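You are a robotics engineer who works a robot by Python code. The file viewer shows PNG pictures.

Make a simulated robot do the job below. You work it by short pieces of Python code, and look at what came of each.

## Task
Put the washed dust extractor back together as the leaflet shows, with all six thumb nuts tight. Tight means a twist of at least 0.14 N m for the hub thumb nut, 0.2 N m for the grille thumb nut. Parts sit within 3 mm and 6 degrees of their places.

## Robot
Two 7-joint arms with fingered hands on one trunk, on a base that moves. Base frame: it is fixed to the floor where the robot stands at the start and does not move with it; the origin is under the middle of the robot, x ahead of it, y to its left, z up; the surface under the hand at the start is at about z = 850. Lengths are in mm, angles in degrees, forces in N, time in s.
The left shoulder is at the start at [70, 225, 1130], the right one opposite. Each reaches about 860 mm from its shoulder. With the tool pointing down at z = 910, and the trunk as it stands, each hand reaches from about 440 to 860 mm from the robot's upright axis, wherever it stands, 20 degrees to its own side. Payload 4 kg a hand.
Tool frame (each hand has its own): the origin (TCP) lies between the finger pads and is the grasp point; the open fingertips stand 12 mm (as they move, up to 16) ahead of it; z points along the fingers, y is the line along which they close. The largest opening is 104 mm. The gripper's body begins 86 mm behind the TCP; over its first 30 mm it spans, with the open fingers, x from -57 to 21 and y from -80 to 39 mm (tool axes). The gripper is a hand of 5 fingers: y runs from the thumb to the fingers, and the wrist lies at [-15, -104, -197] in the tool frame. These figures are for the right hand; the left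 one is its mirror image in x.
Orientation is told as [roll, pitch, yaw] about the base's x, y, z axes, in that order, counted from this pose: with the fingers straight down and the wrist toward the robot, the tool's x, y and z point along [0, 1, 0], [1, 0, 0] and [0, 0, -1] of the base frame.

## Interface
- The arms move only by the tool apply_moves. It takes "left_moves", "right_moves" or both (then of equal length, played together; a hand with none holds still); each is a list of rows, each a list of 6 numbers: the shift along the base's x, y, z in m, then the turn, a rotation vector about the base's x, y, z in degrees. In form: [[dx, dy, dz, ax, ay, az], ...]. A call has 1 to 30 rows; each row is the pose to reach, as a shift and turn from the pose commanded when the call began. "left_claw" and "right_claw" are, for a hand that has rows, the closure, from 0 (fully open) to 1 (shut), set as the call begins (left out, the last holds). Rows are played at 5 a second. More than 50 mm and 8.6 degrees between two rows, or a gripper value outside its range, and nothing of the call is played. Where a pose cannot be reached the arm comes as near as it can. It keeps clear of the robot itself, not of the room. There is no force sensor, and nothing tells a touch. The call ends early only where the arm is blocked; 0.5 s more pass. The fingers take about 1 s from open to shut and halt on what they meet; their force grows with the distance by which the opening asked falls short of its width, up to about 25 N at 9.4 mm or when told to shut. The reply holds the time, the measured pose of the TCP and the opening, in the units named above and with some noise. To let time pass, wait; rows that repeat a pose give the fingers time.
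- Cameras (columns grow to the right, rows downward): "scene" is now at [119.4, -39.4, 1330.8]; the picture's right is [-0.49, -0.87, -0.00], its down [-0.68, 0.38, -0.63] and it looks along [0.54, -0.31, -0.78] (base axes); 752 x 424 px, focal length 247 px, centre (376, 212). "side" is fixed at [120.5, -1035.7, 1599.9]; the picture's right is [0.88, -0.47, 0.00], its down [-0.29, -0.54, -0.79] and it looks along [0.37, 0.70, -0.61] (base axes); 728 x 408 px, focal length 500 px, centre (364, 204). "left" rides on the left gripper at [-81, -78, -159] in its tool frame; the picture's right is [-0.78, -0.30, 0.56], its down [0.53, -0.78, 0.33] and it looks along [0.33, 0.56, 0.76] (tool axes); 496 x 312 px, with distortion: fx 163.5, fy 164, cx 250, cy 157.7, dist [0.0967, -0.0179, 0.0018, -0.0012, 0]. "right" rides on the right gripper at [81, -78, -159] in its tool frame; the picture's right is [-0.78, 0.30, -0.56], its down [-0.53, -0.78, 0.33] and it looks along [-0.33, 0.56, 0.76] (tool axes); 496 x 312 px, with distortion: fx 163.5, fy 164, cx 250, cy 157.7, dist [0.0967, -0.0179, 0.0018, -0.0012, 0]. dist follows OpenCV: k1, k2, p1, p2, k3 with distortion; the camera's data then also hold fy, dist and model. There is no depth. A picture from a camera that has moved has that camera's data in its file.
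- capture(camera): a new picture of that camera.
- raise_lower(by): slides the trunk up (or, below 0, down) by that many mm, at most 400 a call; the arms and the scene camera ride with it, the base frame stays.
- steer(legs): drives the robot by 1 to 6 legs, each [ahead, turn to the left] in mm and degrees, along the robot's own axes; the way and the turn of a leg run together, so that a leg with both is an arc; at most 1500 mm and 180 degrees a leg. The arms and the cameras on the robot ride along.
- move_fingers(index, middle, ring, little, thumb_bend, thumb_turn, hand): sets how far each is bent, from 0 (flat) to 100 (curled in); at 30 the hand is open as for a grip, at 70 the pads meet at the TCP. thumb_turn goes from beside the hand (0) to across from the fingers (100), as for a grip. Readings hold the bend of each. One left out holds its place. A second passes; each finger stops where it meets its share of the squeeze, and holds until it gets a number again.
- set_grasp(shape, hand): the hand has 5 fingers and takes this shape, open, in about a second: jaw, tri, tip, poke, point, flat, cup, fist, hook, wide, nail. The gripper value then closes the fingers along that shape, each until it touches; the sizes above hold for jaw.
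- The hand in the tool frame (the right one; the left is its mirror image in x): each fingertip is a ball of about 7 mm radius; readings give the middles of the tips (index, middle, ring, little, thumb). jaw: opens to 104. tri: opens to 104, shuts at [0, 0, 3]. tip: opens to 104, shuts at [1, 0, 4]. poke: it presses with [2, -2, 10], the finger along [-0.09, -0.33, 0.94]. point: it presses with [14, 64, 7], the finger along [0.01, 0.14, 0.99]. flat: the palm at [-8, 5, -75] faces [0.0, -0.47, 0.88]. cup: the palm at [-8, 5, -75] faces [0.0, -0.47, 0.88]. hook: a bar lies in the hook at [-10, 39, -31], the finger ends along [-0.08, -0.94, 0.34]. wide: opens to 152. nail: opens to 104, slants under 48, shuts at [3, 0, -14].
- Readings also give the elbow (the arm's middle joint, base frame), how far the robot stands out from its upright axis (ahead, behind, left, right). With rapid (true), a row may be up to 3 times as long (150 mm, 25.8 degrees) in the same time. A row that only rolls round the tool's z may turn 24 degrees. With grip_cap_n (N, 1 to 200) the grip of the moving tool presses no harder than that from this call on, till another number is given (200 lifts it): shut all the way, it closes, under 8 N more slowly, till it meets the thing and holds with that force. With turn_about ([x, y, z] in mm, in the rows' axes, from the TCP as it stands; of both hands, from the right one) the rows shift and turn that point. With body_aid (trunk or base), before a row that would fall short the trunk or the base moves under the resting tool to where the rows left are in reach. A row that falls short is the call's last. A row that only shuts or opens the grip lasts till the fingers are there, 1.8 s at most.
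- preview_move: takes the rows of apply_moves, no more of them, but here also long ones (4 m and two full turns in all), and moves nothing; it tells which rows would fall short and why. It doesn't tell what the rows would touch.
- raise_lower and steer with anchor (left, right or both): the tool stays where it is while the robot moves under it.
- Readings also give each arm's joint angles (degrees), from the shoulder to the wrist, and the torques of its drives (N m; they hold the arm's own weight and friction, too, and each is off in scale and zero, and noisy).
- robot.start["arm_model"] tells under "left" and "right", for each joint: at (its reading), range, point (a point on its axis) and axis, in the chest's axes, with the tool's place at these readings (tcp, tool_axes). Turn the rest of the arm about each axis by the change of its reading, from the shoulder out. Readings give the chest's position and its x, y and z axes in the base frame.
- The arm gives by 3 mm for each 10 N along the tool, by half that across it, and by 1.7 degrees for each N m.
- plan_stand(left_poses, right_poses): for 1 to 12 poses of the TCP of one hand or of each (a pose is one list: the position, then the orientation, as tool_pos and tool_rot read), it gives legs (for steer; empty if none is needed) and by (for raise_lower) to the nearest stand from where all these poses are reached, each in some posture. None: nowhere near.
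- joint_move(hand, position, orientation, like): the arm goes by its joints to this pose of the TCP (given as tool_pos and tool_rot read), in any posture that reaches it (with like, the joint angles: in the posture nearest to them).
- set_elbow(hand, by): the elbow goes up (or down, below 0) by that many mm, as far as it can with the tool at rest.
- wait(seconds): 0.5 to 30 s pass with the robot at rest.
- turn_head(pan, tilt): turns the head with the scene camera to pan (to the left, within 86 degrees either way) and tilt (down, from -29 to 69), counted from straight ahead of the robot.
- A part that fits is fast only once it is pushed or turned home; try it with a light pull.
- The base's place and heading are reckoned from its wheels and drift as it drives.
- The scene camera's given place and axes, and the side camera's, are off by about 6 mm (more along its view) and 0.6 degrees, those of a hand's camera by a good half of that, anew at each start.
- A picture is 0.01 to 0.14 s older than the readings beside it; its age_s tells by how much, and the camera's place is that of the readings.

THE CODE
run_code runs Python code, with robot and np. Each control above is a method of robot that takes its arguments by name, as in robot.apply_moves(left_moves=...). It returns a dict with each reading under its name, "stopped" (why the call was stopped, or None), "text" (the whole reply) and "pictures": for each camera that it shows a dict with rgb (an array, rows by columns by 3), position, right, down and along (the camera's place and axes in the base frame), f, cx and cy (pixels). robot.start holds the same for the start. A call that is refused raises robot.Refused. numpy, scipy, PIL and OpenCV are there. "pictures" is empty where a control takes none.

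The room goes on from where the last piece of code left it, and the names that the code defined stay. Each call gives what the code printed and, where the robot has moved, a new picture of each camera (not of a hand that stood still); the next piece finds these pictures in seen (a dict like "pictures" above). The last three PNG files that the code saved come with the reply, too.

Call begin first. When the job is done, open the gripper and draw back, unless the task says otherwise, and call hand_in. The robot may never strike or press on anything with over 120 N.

Request:
begin()

```text
The code runs in /workdir/runs/start0.
clock: 0.0
left_tool_pos: [608.8, 32.1, 1160.0]
left_tool_rot: [0.1, 0.0, -0.1]
left_opening: 103.5
left_shape: jaw
left_bend: [30.0, 30.0, 30.0, 30.0, 30.0, 97.0]
left_fingertips: [[-5.4, 58.1, 2.4], [10.7, 58.4, 4.7], [28.1, 60.5, 0.2], [43.7, 57.3, -18.8], [0.3, -58.8, 1.9]]
left_joint angles: [88.0, 4.0, -40.5, 78.4, 36.5, -115.2, 43.3]
left_joint torques: [17.22, 0.86, 4.69, 2.11, -0.59, 0.67, -0.02]
left_elbow: [403.2, 237.4, 1134.5]
right_tool_pos: [367.6, -408.7, 1178.9]
right_tool_rot: [0.0, 0.0, -0.1]
right_opening: 103.7
right_shape: jaw
right_bend: [30.0, 30.0, 30.0, 30.0, 30.0, 97.0]
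right_fingertips: [[5.8, 58.8, 2.4], [-11.4, 58.4, 3.9], [-28.4, 58.7, 0.0], [-42.5, 57.2, -18.5], [0.1, -59.2, 2.3]]
right_joint angles: [38.0, 121.5, -7.2, 116.6, 116.7, -71.6, 19.9]
right_joint torques: [1.31, 8.64, 5.05, -4.23, -0.09, 0.71, 0.02]
right_elbow: [-18.3, -508.4, 1275.3]
trunk travel left (down, up): [-625.0, 315.0]
robot x, y, heading: [-0.4, 0.8, -0.2]
stands out: [684.0, 270.0, 308.0, 585.0]
chest position: [0.4, -0.3, 1131.3]
chest axes: [[1.0, 0.0, -0.0002], [0.0, 1.0, 0.0002], [0.0002, -0.0002, 1.0]]
head pan, tilt: [-29.5, 51.2]
at 0 s; pictures: scene, right, left, side
```

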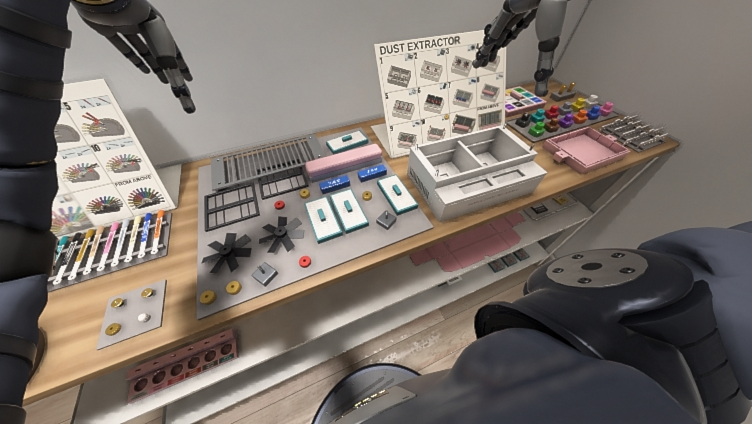

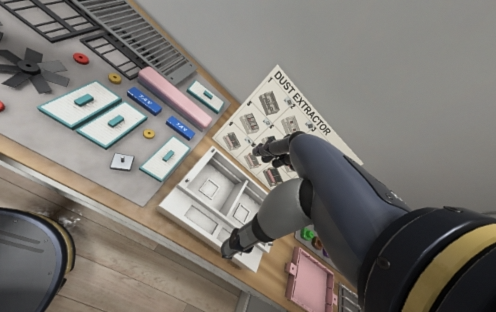

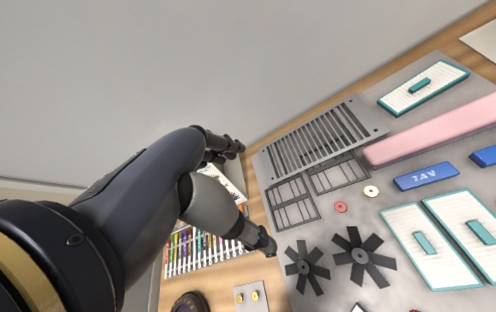

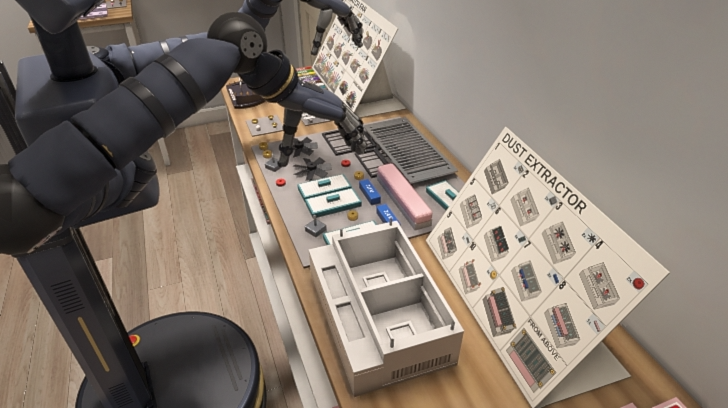

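```python
from PIL import Image
import numpy as np, cv2, os
S=robot.start
print(S.keys())
print(S['arm_model'])
for k,p in S['pictures'].items():
    print(k,{a:(b if a!='rgb' else b.shape) for a,b in p.items()})
def crop(p,box,scale,name):
    rgb=p['rgb'] if isinstance(p,dict) else p
    im=Image.fromarray(rgb).crop(box)
    im=im.resize((int(im.width*scale),int(im.height*scale)),Image.LANCZOS)
    im.save(name)
crop(S['pictures']['side'],(420,120,680,408),4,'a.png')
crop(S['pictures']['scene'],(370,20,560,230),5,'b.png')
crop(S['pictures']['scene'],(180,110,450,330),4.5,'c.png')
```

```text
dict_keys(['stopped', 'text', 'clock', 'left_tool_pos', 'left_tool_rot', 'left_opening', 'left_shape', 'left_bend', 'left_fingertips', 'left_joint angles', 'left_joint torques', 'left_elbow', 'right_tool_pos', 'right_tool_rot', 'right_opening', 'right_shape', 'right_bend', 'right_fingertips', 'right_joint angles', 'right_joint torques', 'right_elbow', 'trunk travel left (down, up)', 'robot x, y, heading', 'stands out', 'chest position', 'chest axes', 'head pan, tilt', 'pictures', 'arm_model'])
{'left': {'at': [88.03, 4.0, -40.5, 78.39, 36.49, -115.17, 43.3], 'range': [[-66.0, 170.0], [-23.0, 147.0], [-147.0, 147.0], [2.0, 144.0], [-164.0, 164.0], [-115.0, 115.0], [-172.0, 172.0]], 'point': [[69.8, 155.2, 0.1], [69.8, 225.2, 0.0], [168.5, 232.1, -3.3], [400.3, 235.2, 4.0], [446.3, 177.7, 73.3], [503.3, 46.9, 228.5], [536.4, 46.9, 184.5]], 'axis': [[0.0, -1.0, 0.0002], [0.0341, 0.0002, 0.9994], [-0.997, -0.0697, 0.0341], [0.0308, -0.7587, -0.6508], [-0.2703, 0.6205, -0.7362], [-0.5475, -0.728, -0.4126], [-0.6018, 0.0, 0.7986]], 'slides': [False, False, False, False, False, False, False], 'tcp': [607.7, 31.9, 31.2], 'tool_axes': [[-0.0002, 1.0, -0.0002], [1.0, 0.0002, 0.0], [0.0, -0.0002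, -1.0]]}, 'right': {'at': [37.95, 121.5, -7.25, 116.64, 116.68, -71.59, 19.93], 'range': [[-66.0, 170.0], [-23.0, 147.0], [-147.0, 147.0], [2.0, 144.0], [-164.0, 164.0], [-115.0, 115.0], [-172.0, 172.0]], 'point': [[69.8, -154.8, 0.1], [69.8, -224.8, 0.1], [38.0, -309.2, 40.9], [-19.3, -507.5, 146.6], [72.1, -491.2, 186.9], [262.3, -423.0, 247.0], [295.4, -423.0, 203.1]], 'axis': [[0.0, -1.0, 0.0002], [-0.7884, -0.0001, -0.6151], [-0.3214, -0.8526, 0.4121], [-0.4208, 0.5184, 0.7444], [0.9023, 0.3235, 0.2849], [0.2722, -0.9401, 0.2053], [0.6021, 0.0, -0.7984]], 'slides': [False, False, False, False, False, False, False], 'tcp': [366.8, -408.0, 49.8], 'tool_axes': [[-0.0001, 1.0, -0.0001], [1.0, 0.0001, 0.0003], [0.0003, -0.0001, -1.0]]}}
scene {'position': array([ 119.4,  -39.4, 1330.8]), 'right': array([-4.927e-01, -8.702e-01, -1.000e-04]), 'down': array([-0.6785,  0.3842, -0.6261]), 'along': array([ 0.5449, -0.3084, -0.7797]), 'f': 246.6, 'cx': 376.0, 'cy': 212.0, 'age_s': 0.043, 'rgb': (424, 752, 3)}
right {'position': array([ 289.9, -327.3, 1337.4]), 'right': array([ 0.2957, -0.7764,  0.5565]), 'down': array([-0.7762, -0.5349, -0.3338]), 'along': array([ 0.5568, -0.3333, -0.7609]), 'f': 163.5, 'cx': 250.0, 'cy': 157.7, 'fy': 164.0, 'dist': array([ 0.0967, -0.0179,  0.0018, -0.0012,  0.    ]), 'model': 'radial', 'age_s': 0.026, 'rgb': (312, 496, 3)}
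left {'position': array([ 531. ,  -48.8, 1320.8]), 'right': array([-0.2979, -0.7762, -0.5557]), 'down': array([-0.7767,  0.5356, -0.3316]), 'along': array([ 0.555 ,  0.3329, -0.7624]), 'f': 163.5, 'cx': 250.0, 'cy': 157.7, 'fy': 164.0, 'dist': array([ 0.0967, -0.0179,  0.0018, -0.0012,  0.    ]), 'model': 'radial', 'age_s': 0.023, 'rgb': (312, 496, 3)}
side {'position': array([  120.5, -1035.7,  1599.9]), 'right': array([ 0.8842, -0.4671,  0.    ]), 'down': array([-0.2868, -0.5429, -0.7893]), 'along': array([ 0.3687,  0.6979, -0.614 ]), 'f': 500.1, 'cx': 364.0, 'cy': 204.0, 'age_s': 0.099, 'rgb': (408, 728, 3)}
at 0 s; pictures: a.png, b.png, c.png
```

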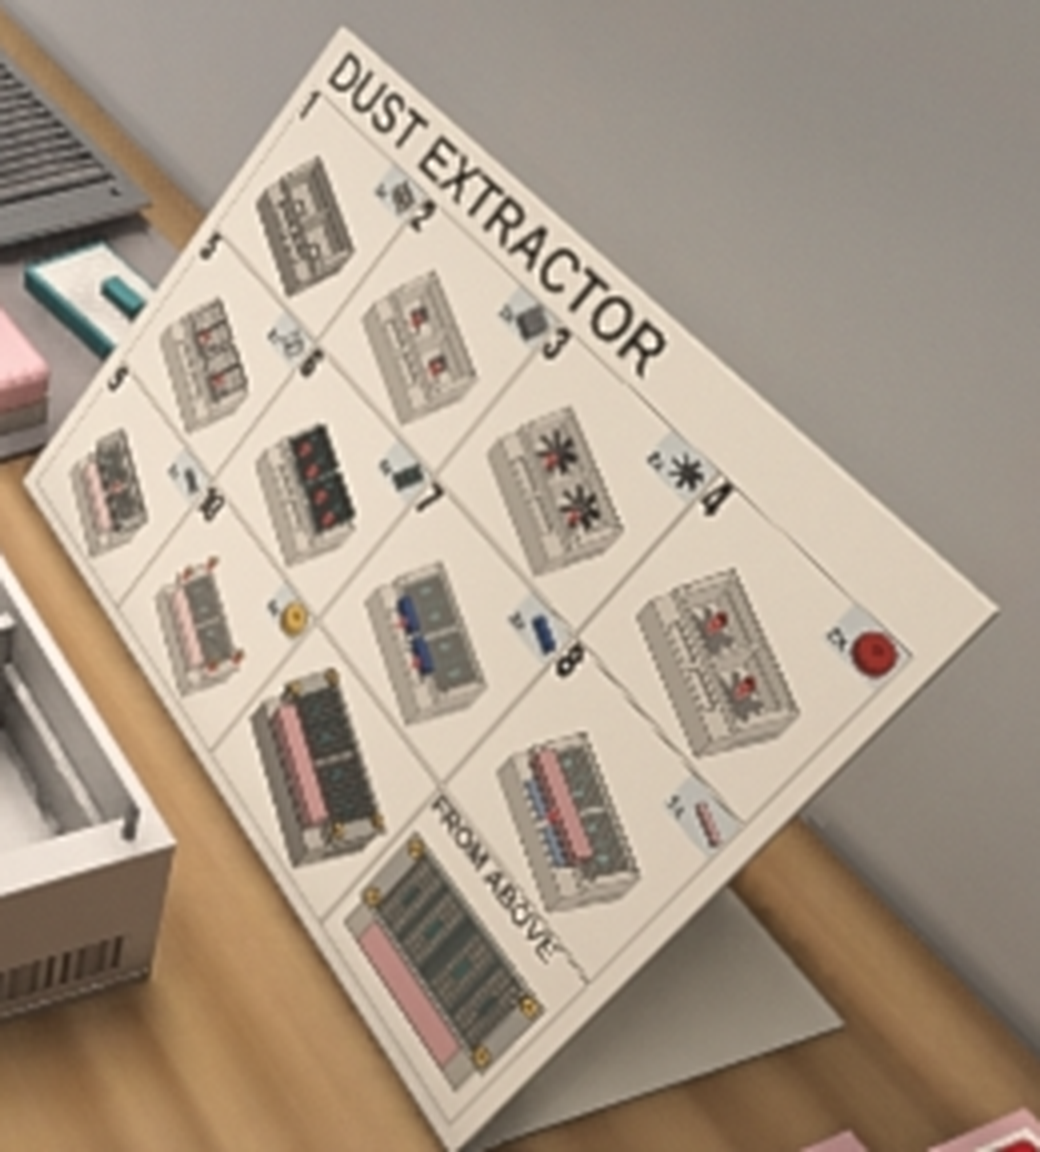

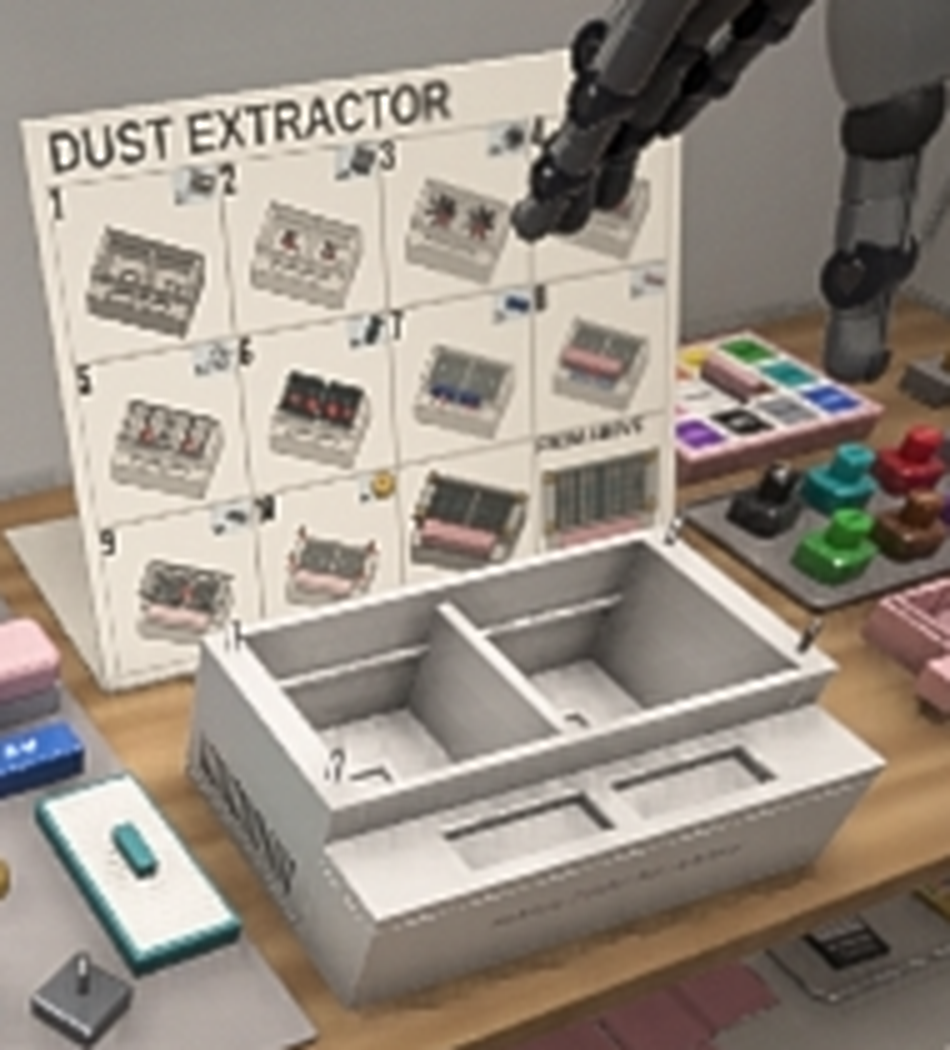

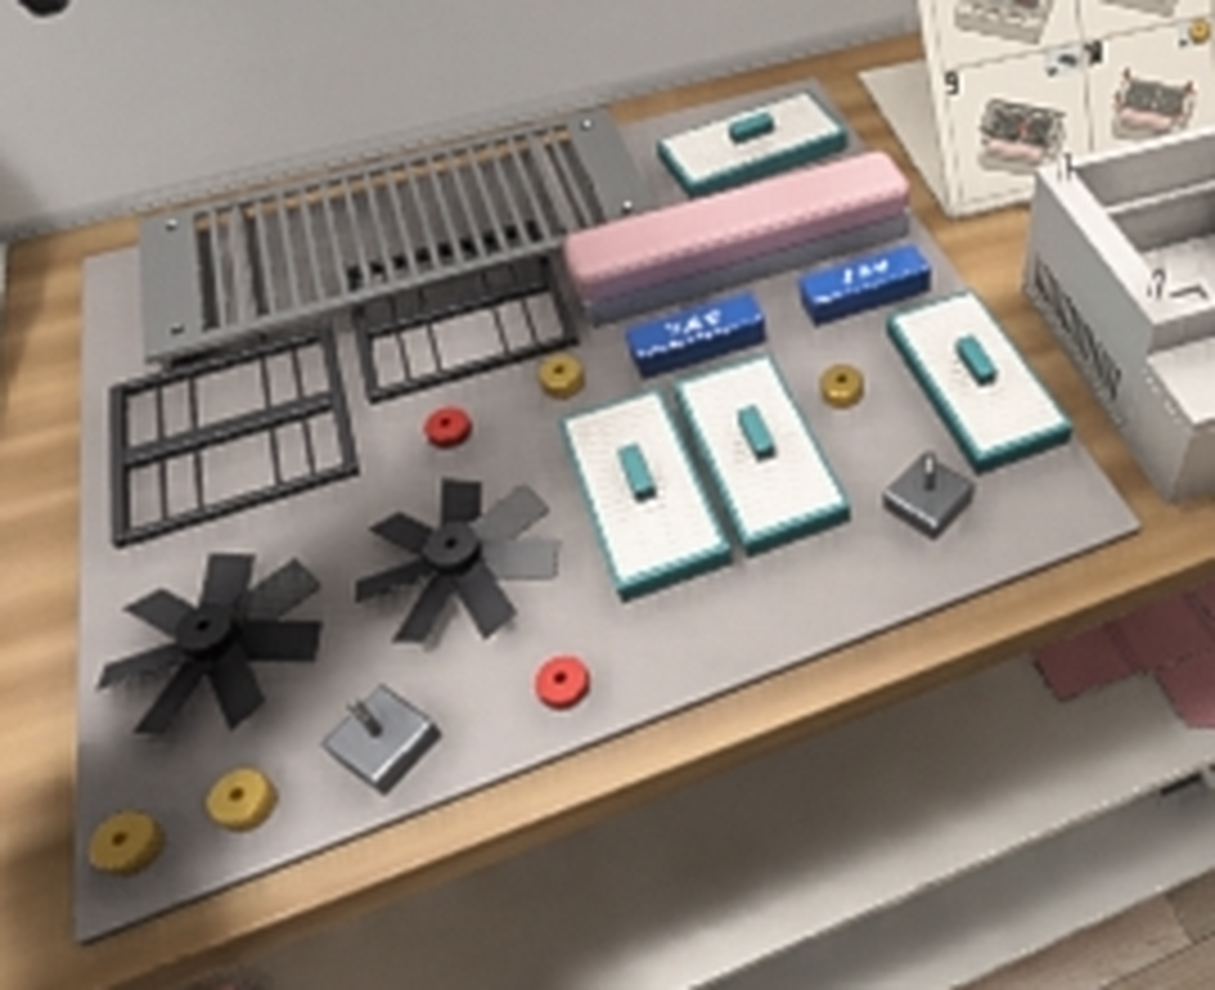

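```python
lib = r'''
import numpy as np, cv2
from PIL import Image, ImageDraw
from scipy.spatial.transform import Rotation as Rot
def camR(p):
    return np.array([p['right'],p['down'],p['along']],float)
def camK(p):
    return np.array([[p['f'],0,p['cx']],[0,p.get('fy',p['f']),p['cy']],[0,0,1.]])
def proj(p,X):
    X=np.asarray(X,float); sh=X.shape[:-1]; X=X.reshape(-1,3)
    c=(X-np.array(p['position']))@camR(p).T
    x=c[:,0]/c[:,2]; y=c[:,1]/c[:,2]
    if p.get('dist') is not None:
        k1,k2,p1,p2,k3=p['dist']; r2=x*x+y*y
        r2c=np.minimum(r2,4.0)
        rad=1+k1*r2c+k2*r2c**2+k3*r2c**3
        x,y=x*rad+2*p1*x*y+p2*(r2+2*x*x), y*rad+p1*(r2+2*y*y)+2*p2*x*y
    u=p['f']*x+p['cx']; v=p.get('fy',p['f'])*y+p['cy']
    u[c[:,2]<=1]=-1e4
    return np.stack([u,v],-1).reshape(sh+(2,))
def ray(p,uv):
    uv=np.asarray(uv,float).reshape(-1,2)
    xd=(uv[:,0]-p['cx'])/p['f']; yd=(uv[:,1]-p['cy'])/p.get('fy',p['f'])
    x,y=xd.copy(),yd.copy()
    if p.get('dist') is not None:
        k1,k2,p1,p2,k3=p['dist']
        for i in range(30):
            r2=x*x+y*y; rad=1+k1*r2+k2*r2**2+k3*r2**3
            x,y=(xd-(2*p1*x*y+p2*(r2+2*x*x)))/rad,(yd-(p1*(r2+2*y*y)+2*p2*x*y))/rad
    d=np.stack([x,y,np.ones_like(x)],-1)@camR(p)
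    return d/np.linalg.norm(d,axis=1,keepdims=True)
def bp(p,uv,z):
    d=ray(p,uv); o=np.array(p['position'],float)
    t=(z-o[2])/d[:,2]
    r=o+d*t[:,None]
    return r[0] if np.ndim(uv)==1 else r
def tri(obs):
    A=np.zeros((3,3)); b=np.zeros(3)
    for p,uv in obs:
        d=ray(p,uv)[0]; o=np.array(p['position'],float)
        M=np.eye(3)-np.outer(d,d); A+=M; b+=M@o
    X=np.linalg.solve(A,b)
    return X,[np.round(proj(p,X)-np.array(uv),1).tolist() for p,uv in obs]
def plane_view(p,o,ex,ey,w,h,s):
    # picture of the plane o+ex*u+ey*v, u in 0..w (right), v in 0..h (down), s px/mm
    u=(np.arange(int(w*s))+.5)/s; v=(np.arange(int(h*s))+.5)/s
    U,V=np.meshgrid(u,v)
    X=np.array(o,float)+U[...,None]*np.array(ex,float)+V[...,None]*np.array(ey,float)
    uv=(proj(p,X)-PIXOFF).astype(np.float32)
    return cv2.remap(np.ascontiguousarray(p['rgb']),uv[...,0],uv[...,1],cv2.INTER_CUBIC)
PIXOFF=0.5
def ortho(p,xr,yr,z,s=2,grid=50,name=None,gain=1.0,gamma=1.0):
    # up = +x, right = -y
    img=plane_view(p,(xr[1],yr[1],z),(0,-1,0),(-1,0,0),yr[1]-yr[0],xr[1]-xr[0],s)
    if gain!=1 or gamma!=1: img=np.clip(((img/255.)**gamma)*255*gain,0,255).astype(np.uint8)
    im=Image.fromarray(img).convert('RGB')
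    if grid:
        d=ImageDraw.Draw(im,'RGBA')
        for x in np.arange(np.ceil(xr[0]/grid)*grid,xr[1]+.01,grid):
            v=(xr[1]-x)*s; d.line([(0,v),(im.width,v)],fill=(0,255,255,70)); d.text((2,v+1),'%d'%x,fill=(255,0,0,255))
        for y in np.arange(np.ceil(yr[0]/grid)*grid,yr[1]+.01,grid):
            u=(yr[1]-y)*s; d.line([(u,0),(u,im.height)],fill=(0,255,255,70)); d.text((u+2,2),'%d'%y,fill=(255,0,0,255))
    if name: im.save(name)
    return im
def crop(p,box,scale,name=None,grid=0,gamma=1.0,pts=None):
    rgb=p['rgb'] if isinstance(p,dict) else p
    if gamma!=1: rgb=(255*(rgb/255.)**gamma).astype(np.uint8)
    im=Image.fromarray(rgb).crop(box)
    im=im.resize((int(im.width*scale),int(im.height*scale)),Image.BICUBIC)
    d=ImageDraw.Draw(im,'RGBA')
    if grid:
        for u in range(int(np.ceil(box[0]/grid)*grid),box[2],grid):
            x=(u-box[0])*scale; d.line([(x,0),(x,im.height)],fill=(0,255,255,60)); d.text((x+2,2),str(u),fill=(255,0,0,255))
        for v in range(int(np.ceil(box[1]/grid)*grid),box[3],grid):
            y=(v-box[1])*scale; d.line([(0,y),(im.width,y)],fill=(0,255,255,60)); d.text((2,y+1),str(v),fill=(255,0,0,255))
    if pts is not None:
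        for q in np.asarray(pts).reshape(-1,2):
            x=(q[0]-box[0])*scale;y=(q[1]-box[1])*scale
            d.ellipse([x-2,y-2,x+2,y+2],fill=(255,0,255,255))
    if name: im.save(name)
    return im
R0=np.array([[0,1,0],[1,0,0],[0,0,-1.]]).T
def rpy2R(r): return Rot.from_euler('xyz',r,degrees=True).as_matrix()@R0
def R2rpy(R): return Rot.from_matrix(R@R0.T).as_euler('xyz',degrees=True)
'''
open('lib.py','w').write(lib); exec(lib)
np.set_printoptions(precision=1,suppress=True,linewidth=160)
P=S['pictures']
ortho(P['scene'],(200,750),(-800,400),850,1.2,50,'a.png')
ortho(P['side'],(200,750),(-800,400),850,1.2,50,'b.png')
print(tri([(P['scene'],(374,43.5)),(P['side'],(505.5,126.5))]))
print(tri([(P['scene'],(391,158.5)),(P['side'],(426,241))]))
```

```text
(array([ 769.6, -398.6, 1111.3]), [[-1.0, -2.7], [-1.1, 3.1]])
(array([ 621.9, -372.5,  851.1]), [[-1.1, -1.9], [-1.7, 2.4]])
at 0 s; pictures: a.png, b.png
```

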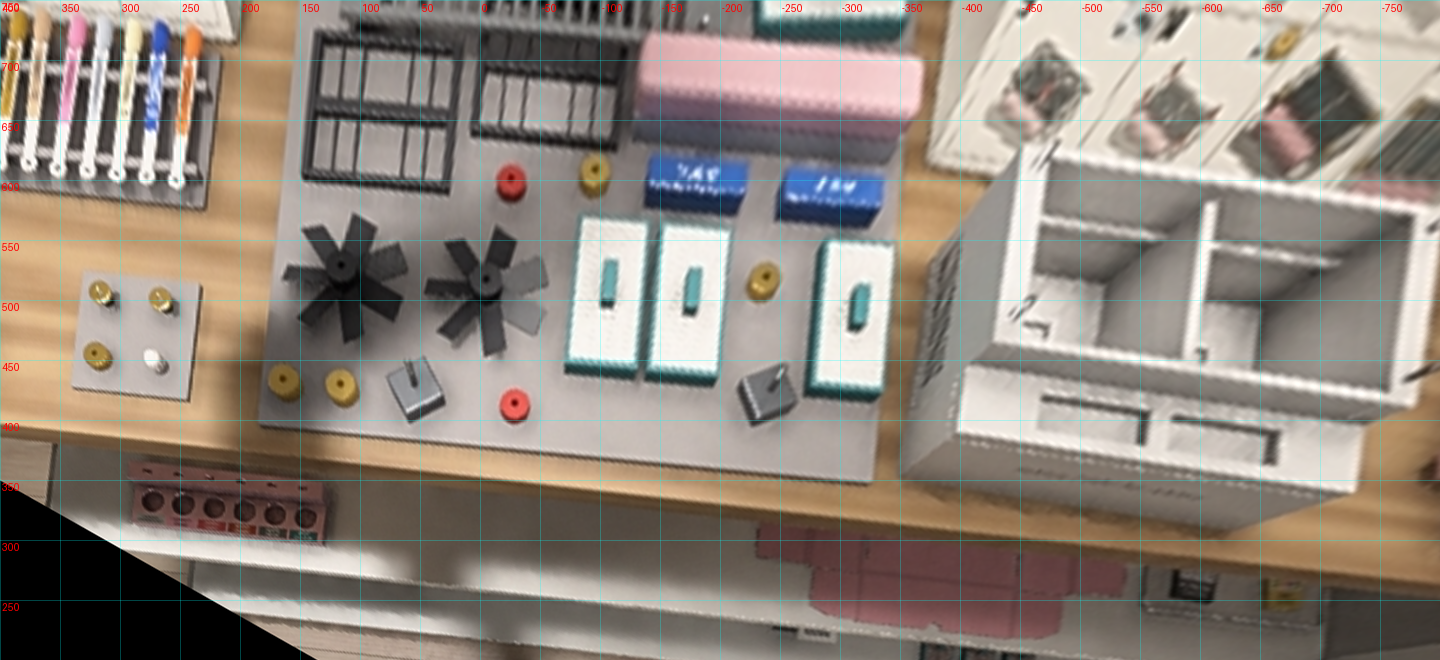

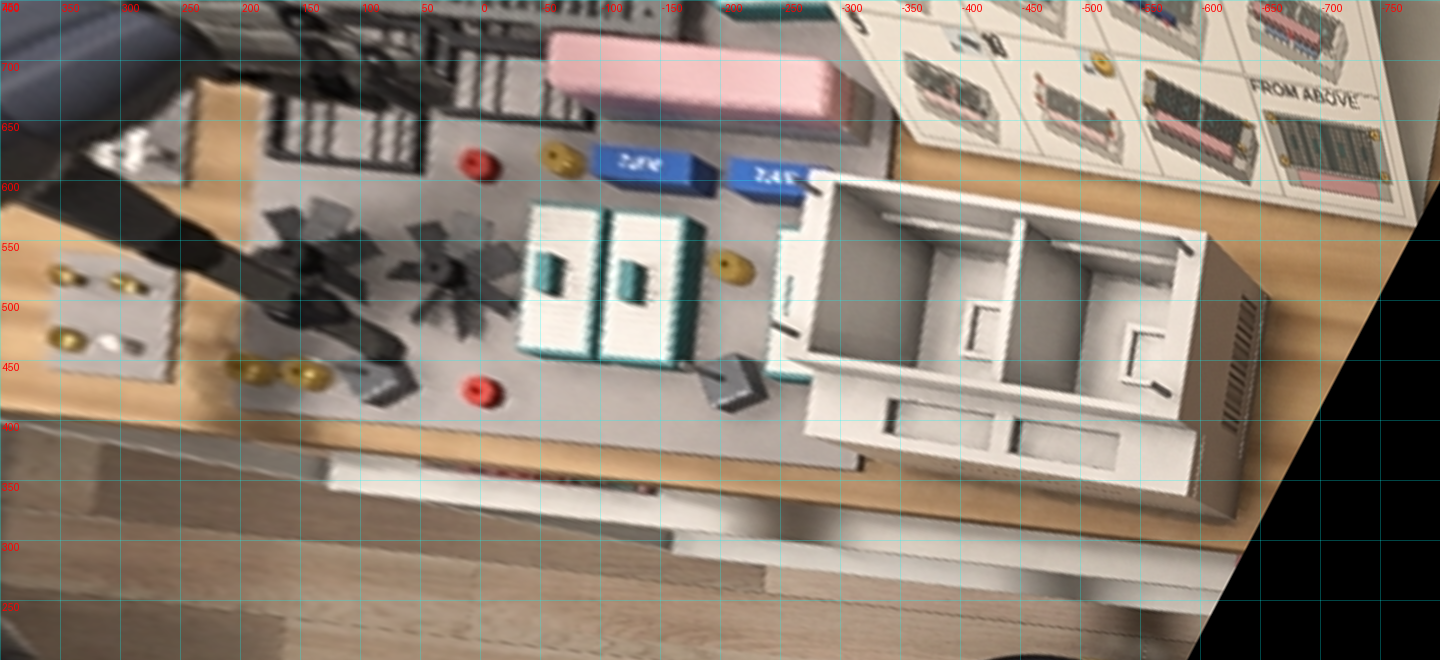

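```python
import time
t=time.time()
rs=[robot.capture(camera='side') for i in range(8)]
print(time.time()-t)
print(rs[0].keys()); print(rs[0]['text'])
for r in rs: print(r.get('clock'),r.get('right_tool_pos'),r.get('right_tool_rot'))
avg=np.mean([r['pictures']['side']['rgb'].astype(float) for r in rs],0)
print(np.std(rs[0]['pictures']['side']['rgb']-avg))
ps=dict(rs[0]['pictures']['side']); ps['rgb']=avg.astype(np.uint8)
src=np.float32([(505.5,126.5),(670,272),(533,409),(426,241)])-0.5
dst=np.float32([(0,0),(1400,0),(1400,1050),(0,1050)])
H=cv2.getPerspectiveTransform(src,dst)
Image.fromarray(cv2.warpPerspective(ps['rgb'],H,(1400,1050),flags=cv2.INTER_CUBIC)).save('a.png')
```

```text
6.031246900558472
dict_keys(['stopped', 'text', 'taken', 'pictures'])
taken
None None None
None None None
None None None
None None None
None None None
None None None
None None None
None None None
0.7144076793332858
at 0 s; pictures: a.png
```

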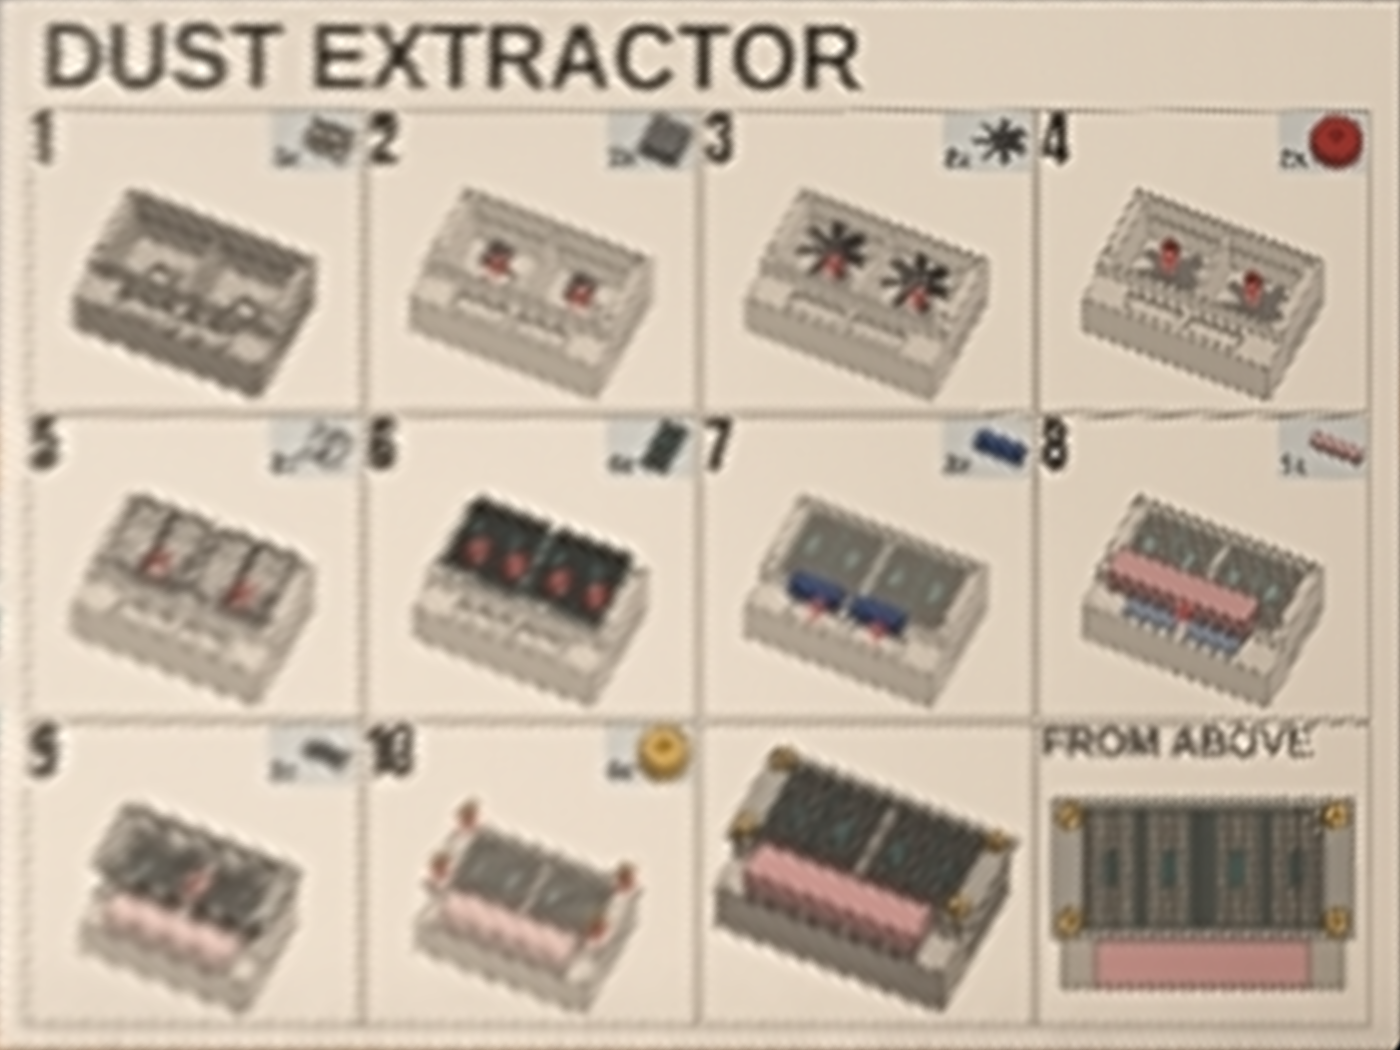

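```python
t=time.time()
rs=[robot.wait(seconds=0.5) for i in range(6)]
print(time.time()-t)
for r in rs: print(r['clock'],r['right_tool_pos'],r['right_tool_rot'],r['left_tool_pos'],r['robot x, y, heading'],r['right_joint torques'])
print(rs[-1]['text'])
ortho(P['scene'],(330,900),(-400,250),850,2,50,'a.png')
ortho(P['left'],(330,900),(-400,250),850,2,50,'b.png')
ortho(P['right'],(300,700),(-700,-200),850,2,50,'c.png')
```

```text
2.4392430782318115
0.5 [367.6, -408.7, 1178.9] [0.0, 0.0, -0.1] [608.8, 32.1, 1159.9] [-0.4, 0.8, -0.2] [1.32, 8.5, 5.17, -4.21, -0.12, 0.68, 0.03]
1.0 [367.6, -408.7, 1178.9] [0.0, 0.0, -0.1] [608.8, 32.1, 1160.0] [-0.4, 0.8, -0.2] [1.17, 8.69, 5.11, -4.22, -0.11, 0.69, 0.05]
1.5 [367.6, -408.7, 1178.9] [0.0, 0.0, -0.1] [608.8, 32.1, 1160.0] [-0.4, 0.8, -0.2] [1.33, 8.82, 5.12, -4.15, -0.1, 0.72, 0.03]
2.0 [367.6, -408.8, 1178.9] [0.0, 0.0, -0.1] [608.8, 32.0, 1160.0] [-0.4, 0.8, -0.2] [1.39, 8.49, 5.03, -4.24, -0.11, 0.7, 0.04]
2.5 [367.6, -408.8, 1178.9] [0.0, 0.0, -0.1] [608.8, 32.0, 1160.0] [-0.4, 0.8, -0.2] [1.42, 8.51, 5.16, -4.16, -0.11, 0.69, 0.03]
3.1 [367.6, -408.7, 1178.9] [0.0, 0.0, -0.1] [608.8, 32.1, 1160.0] [-0.4, 0.8, -0.2] [1.31, 8.55, 5.08, -4.11, -0.11, 0.69, 0.05]
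clock: 3.1
left_tool_pos: [608.8, 32.1, 1160.0]
left_tool_rot: [0.1, 0.0, -0.1]
left_opening: 103.5
left_shape: jaw
left_bend: [30.0, 30.0, 30.0, 30.0, 30.0, 97.0]
left_fingertips: [[-5.4, 58.1, 2.4], [10.7, 58.4, 4.7], [28.1, 60.5, 0.2], [43.7, 57.3, -18.8], [0.3, -58.8, 1.9]]
left_joint angles: [88.0, 4.0, -40.5, 78.4, 36.5, -115.2, 43.3]
left_joint torques: [17.75, 0.8, 4.96, 1.94, -0.53, 0.62, 0.0]
left_elbow: [403.2, 237.4, 1134.5]
right_tool_pos: [367.6, -408.7, 1178.9]
right_tool_rot: [0.0, 0.0, -0.1]
right_opening: 103.7
right_shape: jaw
right_bend: [30.0, 30.0, 30.0, 30.0, 30.0, 97.0]
right_fingertips: [[5.8, 58.8, 2.4], [-11.4, 58.4, 3.9], [-28.4, 58.7, 0.0], [-42.5, 57.2, -18.5], [0.1, -59.2, 2.3]]
right_joint angles: [38.0, 121.5, -7.2, 116.6, 116.7, -71.6, 19.9]
right_joint torques: [1.31, 8.55, 5.08, -4.11, -0.11, 0.69, 0.05]
right_elbow: [-18.3, -508.4, 1275.3]
trunk travel left (down, up): [-625.0, 315.0]
robot x, y, heading: [-0.4, 0.8, -0.2]
stands out: [684.0, 270.0, 308.0, 585.0]
chest position: [0.3, -0.3, 1131.3]
chest axes: [[1.0, 0.0, -0.0001], [0.0, 1.0, 0.0002], [0.0001, -0.0002, 1.0]]
head pan, tilt: [-29.5, 51.2]
at 3 s; pictures: scene, side, a.png, b.png, c.png
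```

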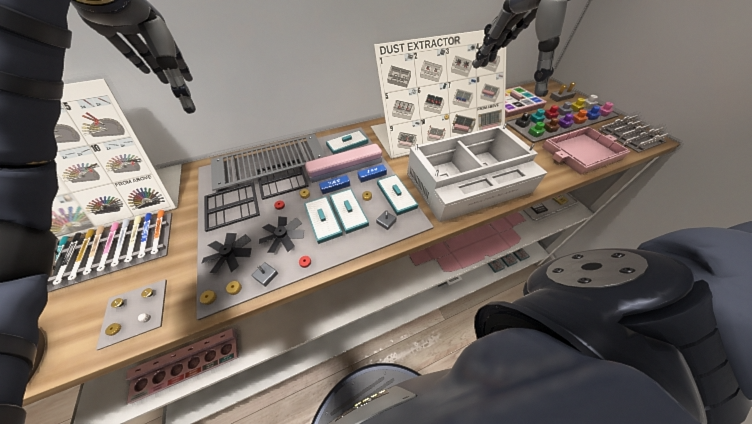

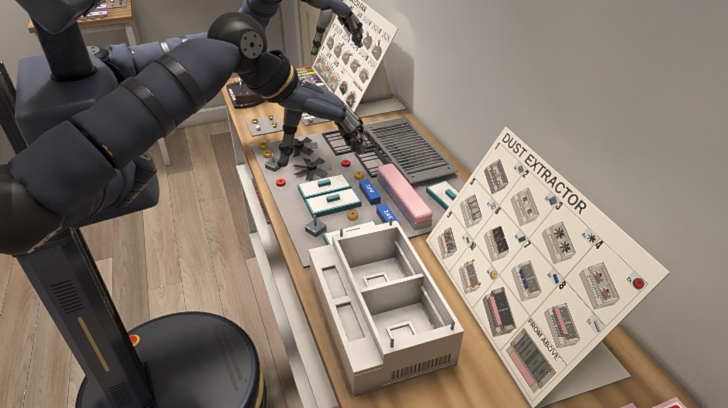

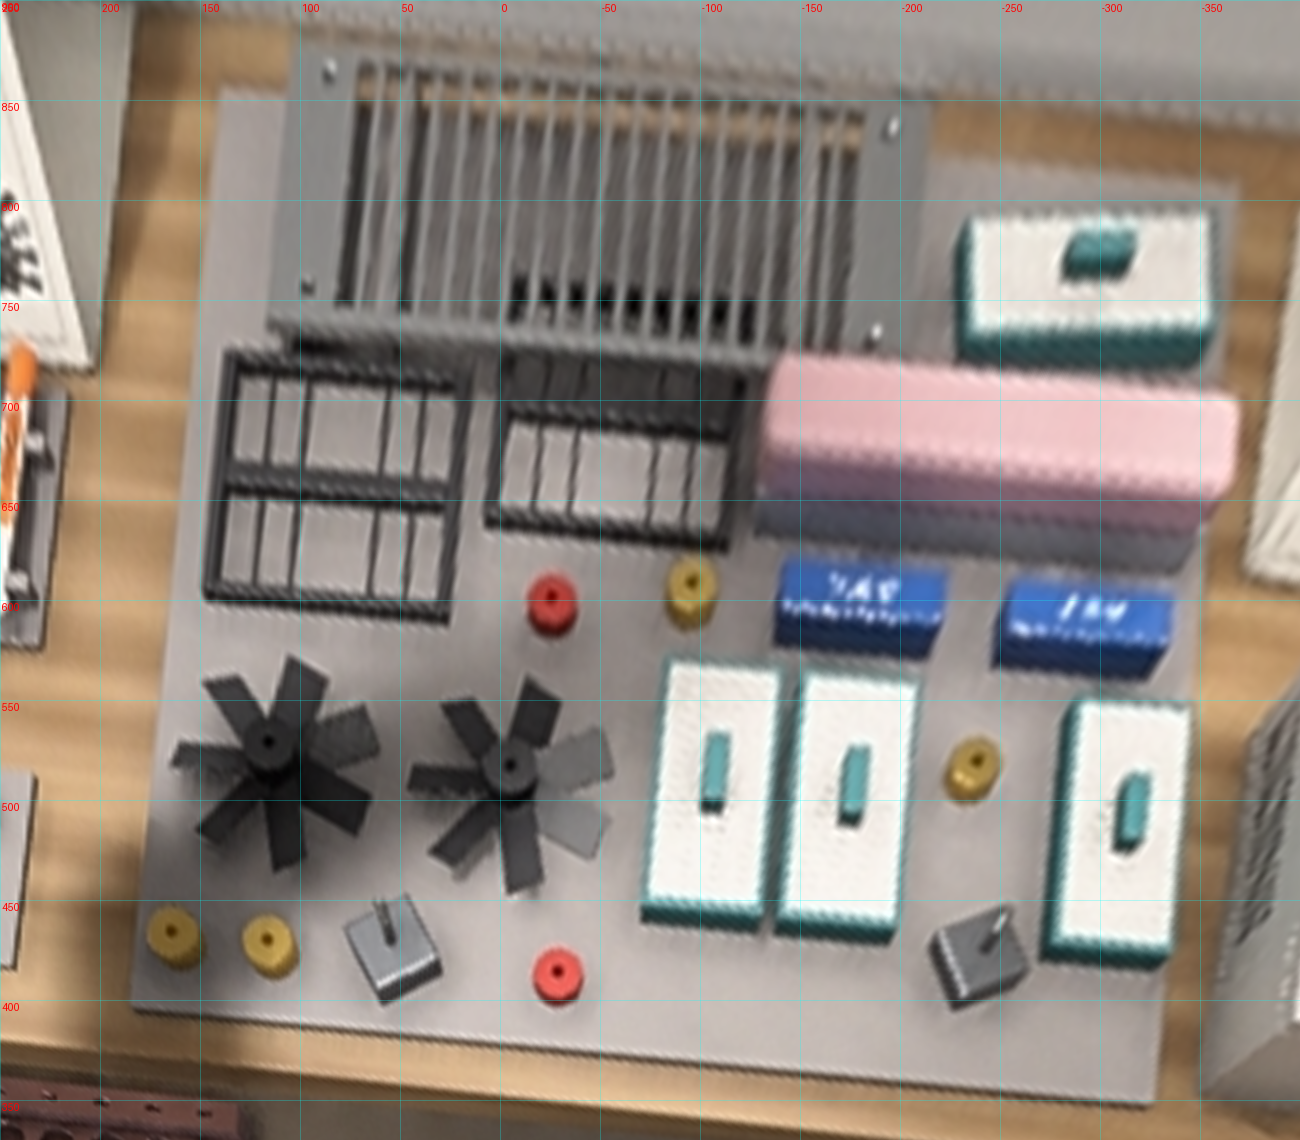

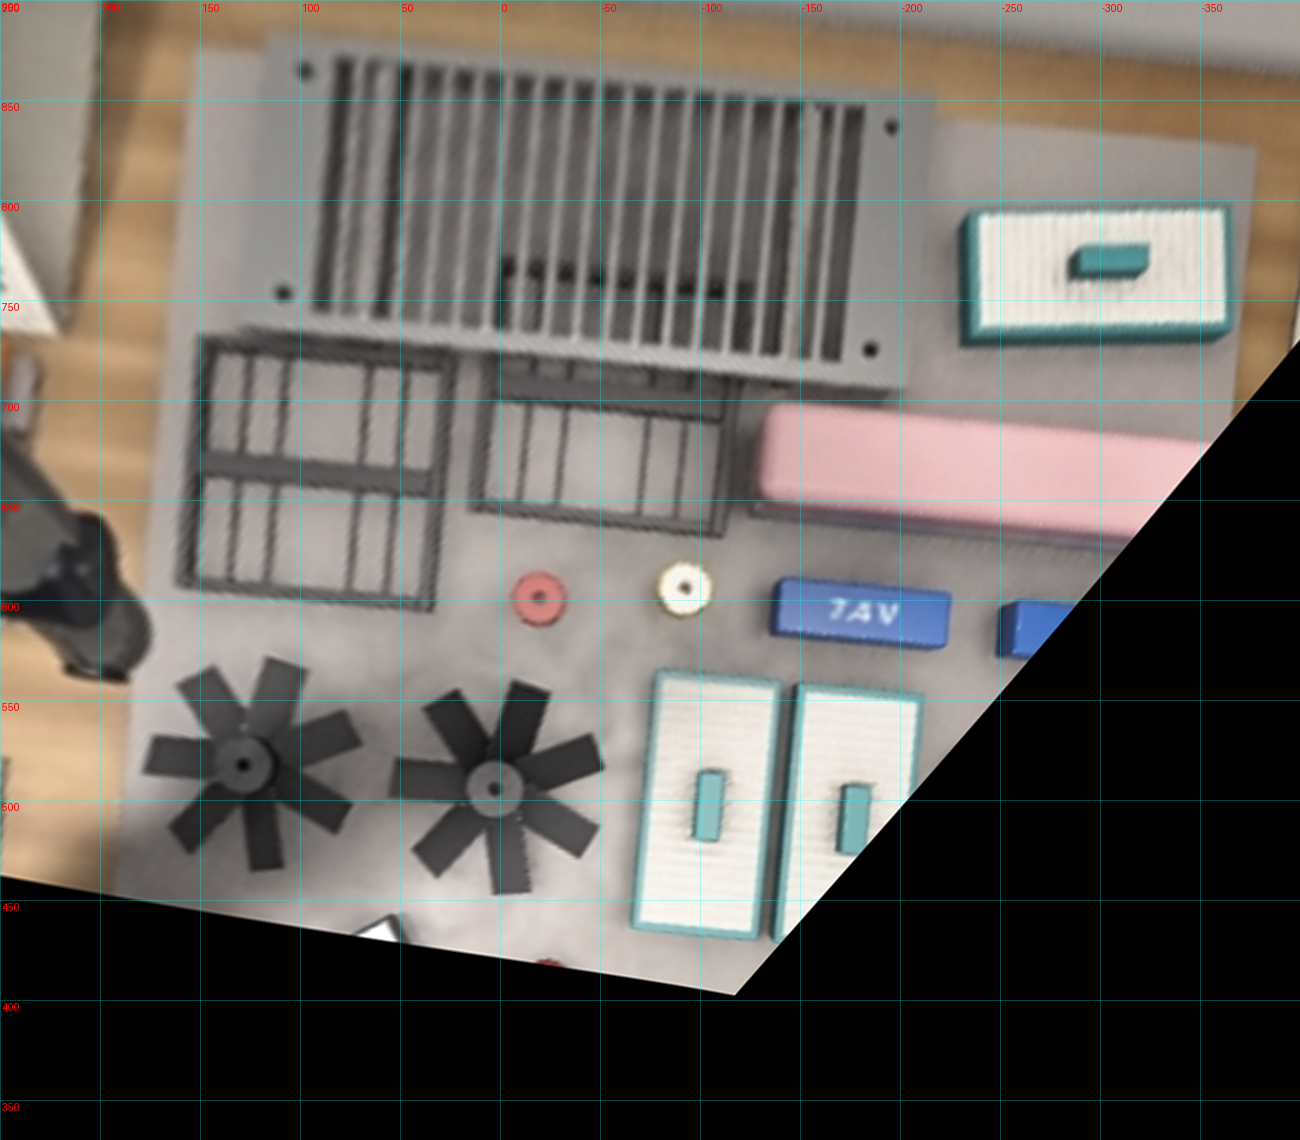

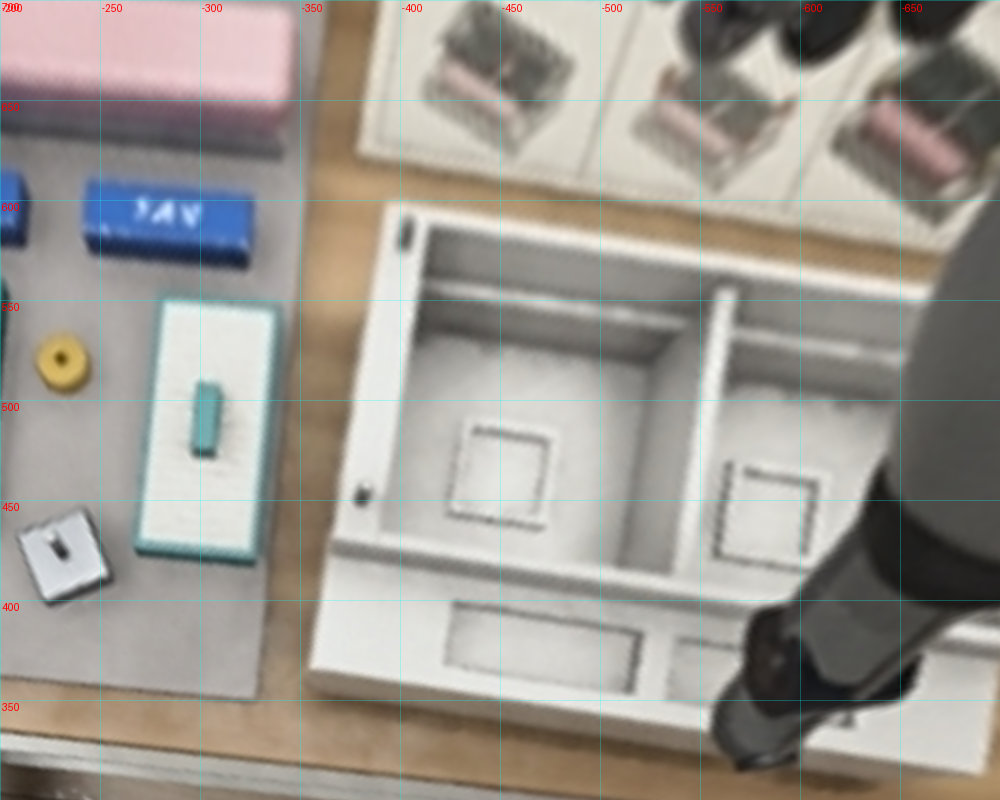

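```python
lib2=r'''
from scipy.optimize import least_squares
AM=robot.start['arm_model']
def fk(h,q,full=False):
    m=AM[h]; R=np.eye(3); t=np.zeros(3); pts=[]; axs=[]
    for i in range(7):
        a=np.array(m['axis'][i]); a=a/np.linalg.norm(a); p=np.array(m['point'][i])
        pts.append(R@p+t); axs.append(R@a)
        Ri=Rot.from_rotvec(a*np.radians(q[i]-m['at'][i])).as_matrix()
        t=R@(p-Ri@p)+t; R=R@Ri
    pos=R@np.array(m['tcp'])+t; Rt=R@np.array(m['tool_axes']).T
    return (pos,Rt,np.array(pts),np.array(axs)) if full else (pos,Rt)
def jac(h,q):
    pos,Rt,pts,axs=fk(h,q,True)
    return np.vstack([np.cross(axs,pos-pts).T,axs.T])
def ik(h,pos,R,q0,it=40):
    rg=np.array(AM[h]['range']); q=np.array(q0,float); mid=rg.mean(1); hw=(rg[:,1]-rg[:,0])/2
    for k in range(it):
        p,Rt,pts,axs=fk(h,q,True)
        e=np.r_[pos-p,200*Rot.from_matrix(R@Rt.T).as_rotvec()]
        J=np.vstack([np.cross(axs,p-pts).T,200*axs.T])
        Ji=J.T@np.linalg.inv(J@J.T+100*np.eye(6))
        n=-0.15*((q-mid)/hw)**5
        dq=Ji@e+(np.eye(7)-np.linalg.pinv(J)@J)@n*(k<it-8)
        dq=dq/max(1,np.abs(dq).max()/0.3)
        q=np.clip(q+np.degrees(dq),rg[:,0]+2,rg[:,1]-2)
    p,Rt=fk(h,q)
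    return q,np.linalg.norm(np.r_[pos-p,200*Rot.from_matrix(R@Rt.T).as_rotvec()])
'''
exec(lib2)
print(fk('right',AM['right']['at'],True)[2])
def yawrange(h,pos):
    q0=np.array([40,20,0,80,0,-40,0.])
    best=None
    rng=np.random.default_rng(0)
    for k in range(4):
        q,e=ik(h,np.array(pos,float),rpy2R([0,0,0]),q0+rng.normal(0,30,7)*(k>0),40)
        if e<1: break
    if e>1: return None
    out=[]
    for sg in (1,-1):
        qq=q.copy(); y=0
        while abs(y)<200:
            q2,e=ik(h,np.array(pos,float),rpy2R([0,0,y+sg*15]),qq,12)
            if e>1.5: break
            qq=q2; y+=sg*15
        out.append(y)
    return out,q.round()
t=time.time()
for h,xy in [('right',(450,-500)),('right',(500,-200)),('right',(500,-50)),('left',(500,-200)),('left',(500,-50))]:
    for dz in (0,150,300):
        print(h,xy,dz,yawrange(h,(xy[0],xy[1],900-1131-dz)))
print(time.time()-t)
```

```text
[[  69.8 -154.8    0.1]
 [  69.8 -224.8    0.1]
 [  38.  -309.2   40.9]
 [ -19.3 -507.5  146.6]
 [  72.1 -491.2  186.9]
 [ 262.3 -423.   247. ]
 [ 295.4 -423.   203.1]]
right (450, -500) 0 ([90, -75], array([ -8.,  58.,  29., 110.,  62., -80.,   3.]))
right (450, -500) 150 ([165, -210], array([-10.,  43.,  22., 100.,  51., -66.,  -9.]))
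right (450, -500) 300 ([90, -180], array([ -7.,  39.,   8.,  78.,  52., -43., -20.]))
right (500, -200) 0 ([150, 0], array([  29.,   25.,  -18.,  126.,   22., -108.,   30.]))
right (500, -200) 150 ([210, -90], array([  7.,  15., -13., 116.,   6., -83.,  18.]))
right (500, -200) 300 ([180, -165], array([  1.,  11., -13.,  94.,   1., -56.,  17.]))
right (500, -50) 0 ([165, 0], array([  28.,   -8.,  -26.,  118.,  -12., -113.,   21.]))
right (500, -50) 150 ([210, -60], array([ 14.,   2., -32., 108., -10., -88.,  31.]))
right (500, -50) 300 ([150, -90], array([  8.,   3., -32.,  87., -15., -61.,  37.]))
left (500, -200) 0 ([0, -120], array([  62.,  -19.,  -67.,   77.,   16., -103.,   71.]))
left (500, -200) 150 ([0, -120], array([ 42., -19., -67.,  67.,  -3., -87.,  68.]))
left (500, -200) 300 None
left (500, -50) 0 ([0, -165], array([  37.,  -10.,  -42.,  106.,   -8., -112.,   40.]))
left (500, -50) 150 ([45, -180], array([ 22.,  -5., -45.,  97., -14., -89.,  44.]))
left (500, -50) 300 ([45, -120], array([ 16.,  -5., -46.,  74., -20., -64.,  52.]))
3.6668360233306885
at 3 s; pictures: none, as the robot has not moved
```

```python
lib3=r'''
import time, pickle
CMD={}; LAST={}
LOG=[]
def upd(r):
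    if 'right_tool_pos' in r: LAST.update({k:v for k,v in r.items() if k!='pictures'})
    return r
def meas(h='right'):
    return np.array(LAST[h+'_tool_pos'],float),rpy2R(LAST[h+'_tool_rot'])
def sync(h=None):
    for k in ([h] if h else ['left','right']): CMD[k]=meas(k)
def st(h='right',tag=''):
    p,R=meas(h); c,Rc=CMD[h]
    print(tag,h[0],'pos',p,'rot',LAST[h+'_tool_rot'],'dev',p-c,np.degrees(Rot.from_matrix(R@Rc.T).as_rotvec()),'open',LAST[h+'_opening'],'q',np.round(LAST[h+'_joint angles']).astype(int).tolist(), ('STOP '+str(LAST['stopped'])) if LAST['stopped'] else '')
def asR(R):
    R=np.asarray(R,float)
    if R.ndim==0: return rpy2R([0,0,float(R)])
    return rpy2R(R) if R.ndim==1 else R
class Stop(Exception): pass
def rows_of(h,poses):
    c,Rc=CMD[h]; rows=[]; prev=np.zeros(3)
    for p,R in poses:
        rv=np.degrees(Rot.from_matrix(R@Rc.T).as_rotvec())
        rows.append([float(x) for x in np.r_[(np.asarray(p)-c)/1000,rv]])
    return rows
def play(h,poses,claw=None,ok=False,**kw):
    i=0; r=None
    while i<len(poses):
        n=0; Rc=CMD[h][1]
        while n<30 and i+n<len(poses) and np.degrees(Rot.from_matrix(poses[i+n][1]@Rc.T).magnitude())<168: n+=1
        ch=poses[i:i+n]; a={h+'_moves':rows_of(h,ch)}
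        if claw is not None: a[h+'_claw']=float(claw)
        z0=LAST['chest position'][2]
        r=upd(robot.apply_moves(**a,**kw)); i+=n
        CMD[h]=(np.array(ch[-1][0],float),ch[-1][1])
        if r['stopped']:
            print('STOPPED',r['stopped']); print(r['text'][:500]); sync(h)
            if not ok: raise Stop(r['stopped'])
            return r
    return r
def seg(a,b,v=35,w=7.5,ease=True):
    (p0,Ra),(p1,Rb)=a,b
    rv=Rot.from_matrix(Rb@Ra.T).as_rotvec()
    n=int(np.ceil(max(np.linalg.norm(p1-p0)/v,np.degrees(np.linalg.norm(rv))/w,1)-1e-6))
    s=np.ones(n)
    if ease and n>=2: s=np.r_[0.5,np.ones(n-1),0.5,0.2]
    s=np.cumsum(s)/s.sum()
    return [(p0+(p1-p0)*t,Rot.from_rotvec(rv*t).as_matrix()@Ra) for t in s]
def mv(pos=None,R=None,h='right',d=None,v=35,w=7.5,claw=None,hold=0,pr=True,ok=False,ease=True,**kw):
    c,Rc=CMD[h]
    p=c.copy() if pos is None else np.array([c[i] if pos[i] is None else pos[i] for i in range(3)],float)
    if d is not None: p=p+np.array(d,float)
    R=Rc if R is None else asR(R)
    ps=seg((c,Rc),(p,R),v,w,ease)+[(p,R)]*hold
    r=play(h,ps,claw,ok,**kw)
    if pr: st(h)
    return r
def prev(pos,R,h='right'):
    r=robot.preview_move(**{h+'_moves':rows_of(h,[(np.array(pos,float),asR(R))])}); return r['text']
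def trunk(by):
    r=upd(robot.raise_lower(by=by)); sync(); return r
VIEWS={}
def cap(cam='right',name=None,n=1):
    ps=[robot.capture(camera=cam)['pictures'][cam] for i in range(n)]
    p=dict(ps[-1]); p['cam']=cam
    if n>1: p['rgb']=np.round(np.mean([q['rgb'] for q in ps],0)).astype(np.uint8)
    if cam in('left','right'):
        p['tp'],p['tR']=meas(cam); p['q']=list(LAST[cam+'_joint angles']); p['tips']=np.array(LAST[cam+'_fingertips'])
    if name: VIEWS[name]=p
    return p
def settle(s=0.5): return upd(robot.wait(seconds=s))
'''
open('lib3.py','w').write(lib3); exec(lib3)
settle(); sync()
for k in ('right','left'): cap(k,k+'_0')
r=trunk(150); st('right'); st('left'); print(LAST['chest position'])
print(prev((480,330,1200),0,'left'))
print(prev((450,-300,1100),0,'right'))
```

```text
r pos [ 366.8 -408.2 1328.7] rot [0.1, 0.0, -0.1] dev [0. 0. 0.] [0. 0. 0.] open 103.7 q [38, 121, -8, 117, 116, -72, 20] 
 l pos [ 608.4   31.4 1310.2] rot [0.1, 0.0, -0.1] dev [0. 0. 0.] [0. 0. 0.] open 103.5 q [88, 4, -40, 78, 36, -115, 43] 
[1.1, -0.7, 1280.0]
every row is in reach
left fingertips at the last pose, as now bent (base frame): [[538.0, 324.0, 1198.0], [539.0, 341.0, 1197.0], [539.0, 358.0, 1201.0], [536.0, 373.0, 1220.0], [421.0, 330.0, 1199.0]]
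every row is in reach
right fingertips at the last pose, as now bent (base frame): [[508.0, -294.0, 1098.0], [509.0, -311.0, 1097.0], [509.0, -328.0, 1101.0], [507.0, -343.0, 1120.0], [391.0, -300.0, 1099.0]]
at 6 s; pictures: scene, right, left, side
```

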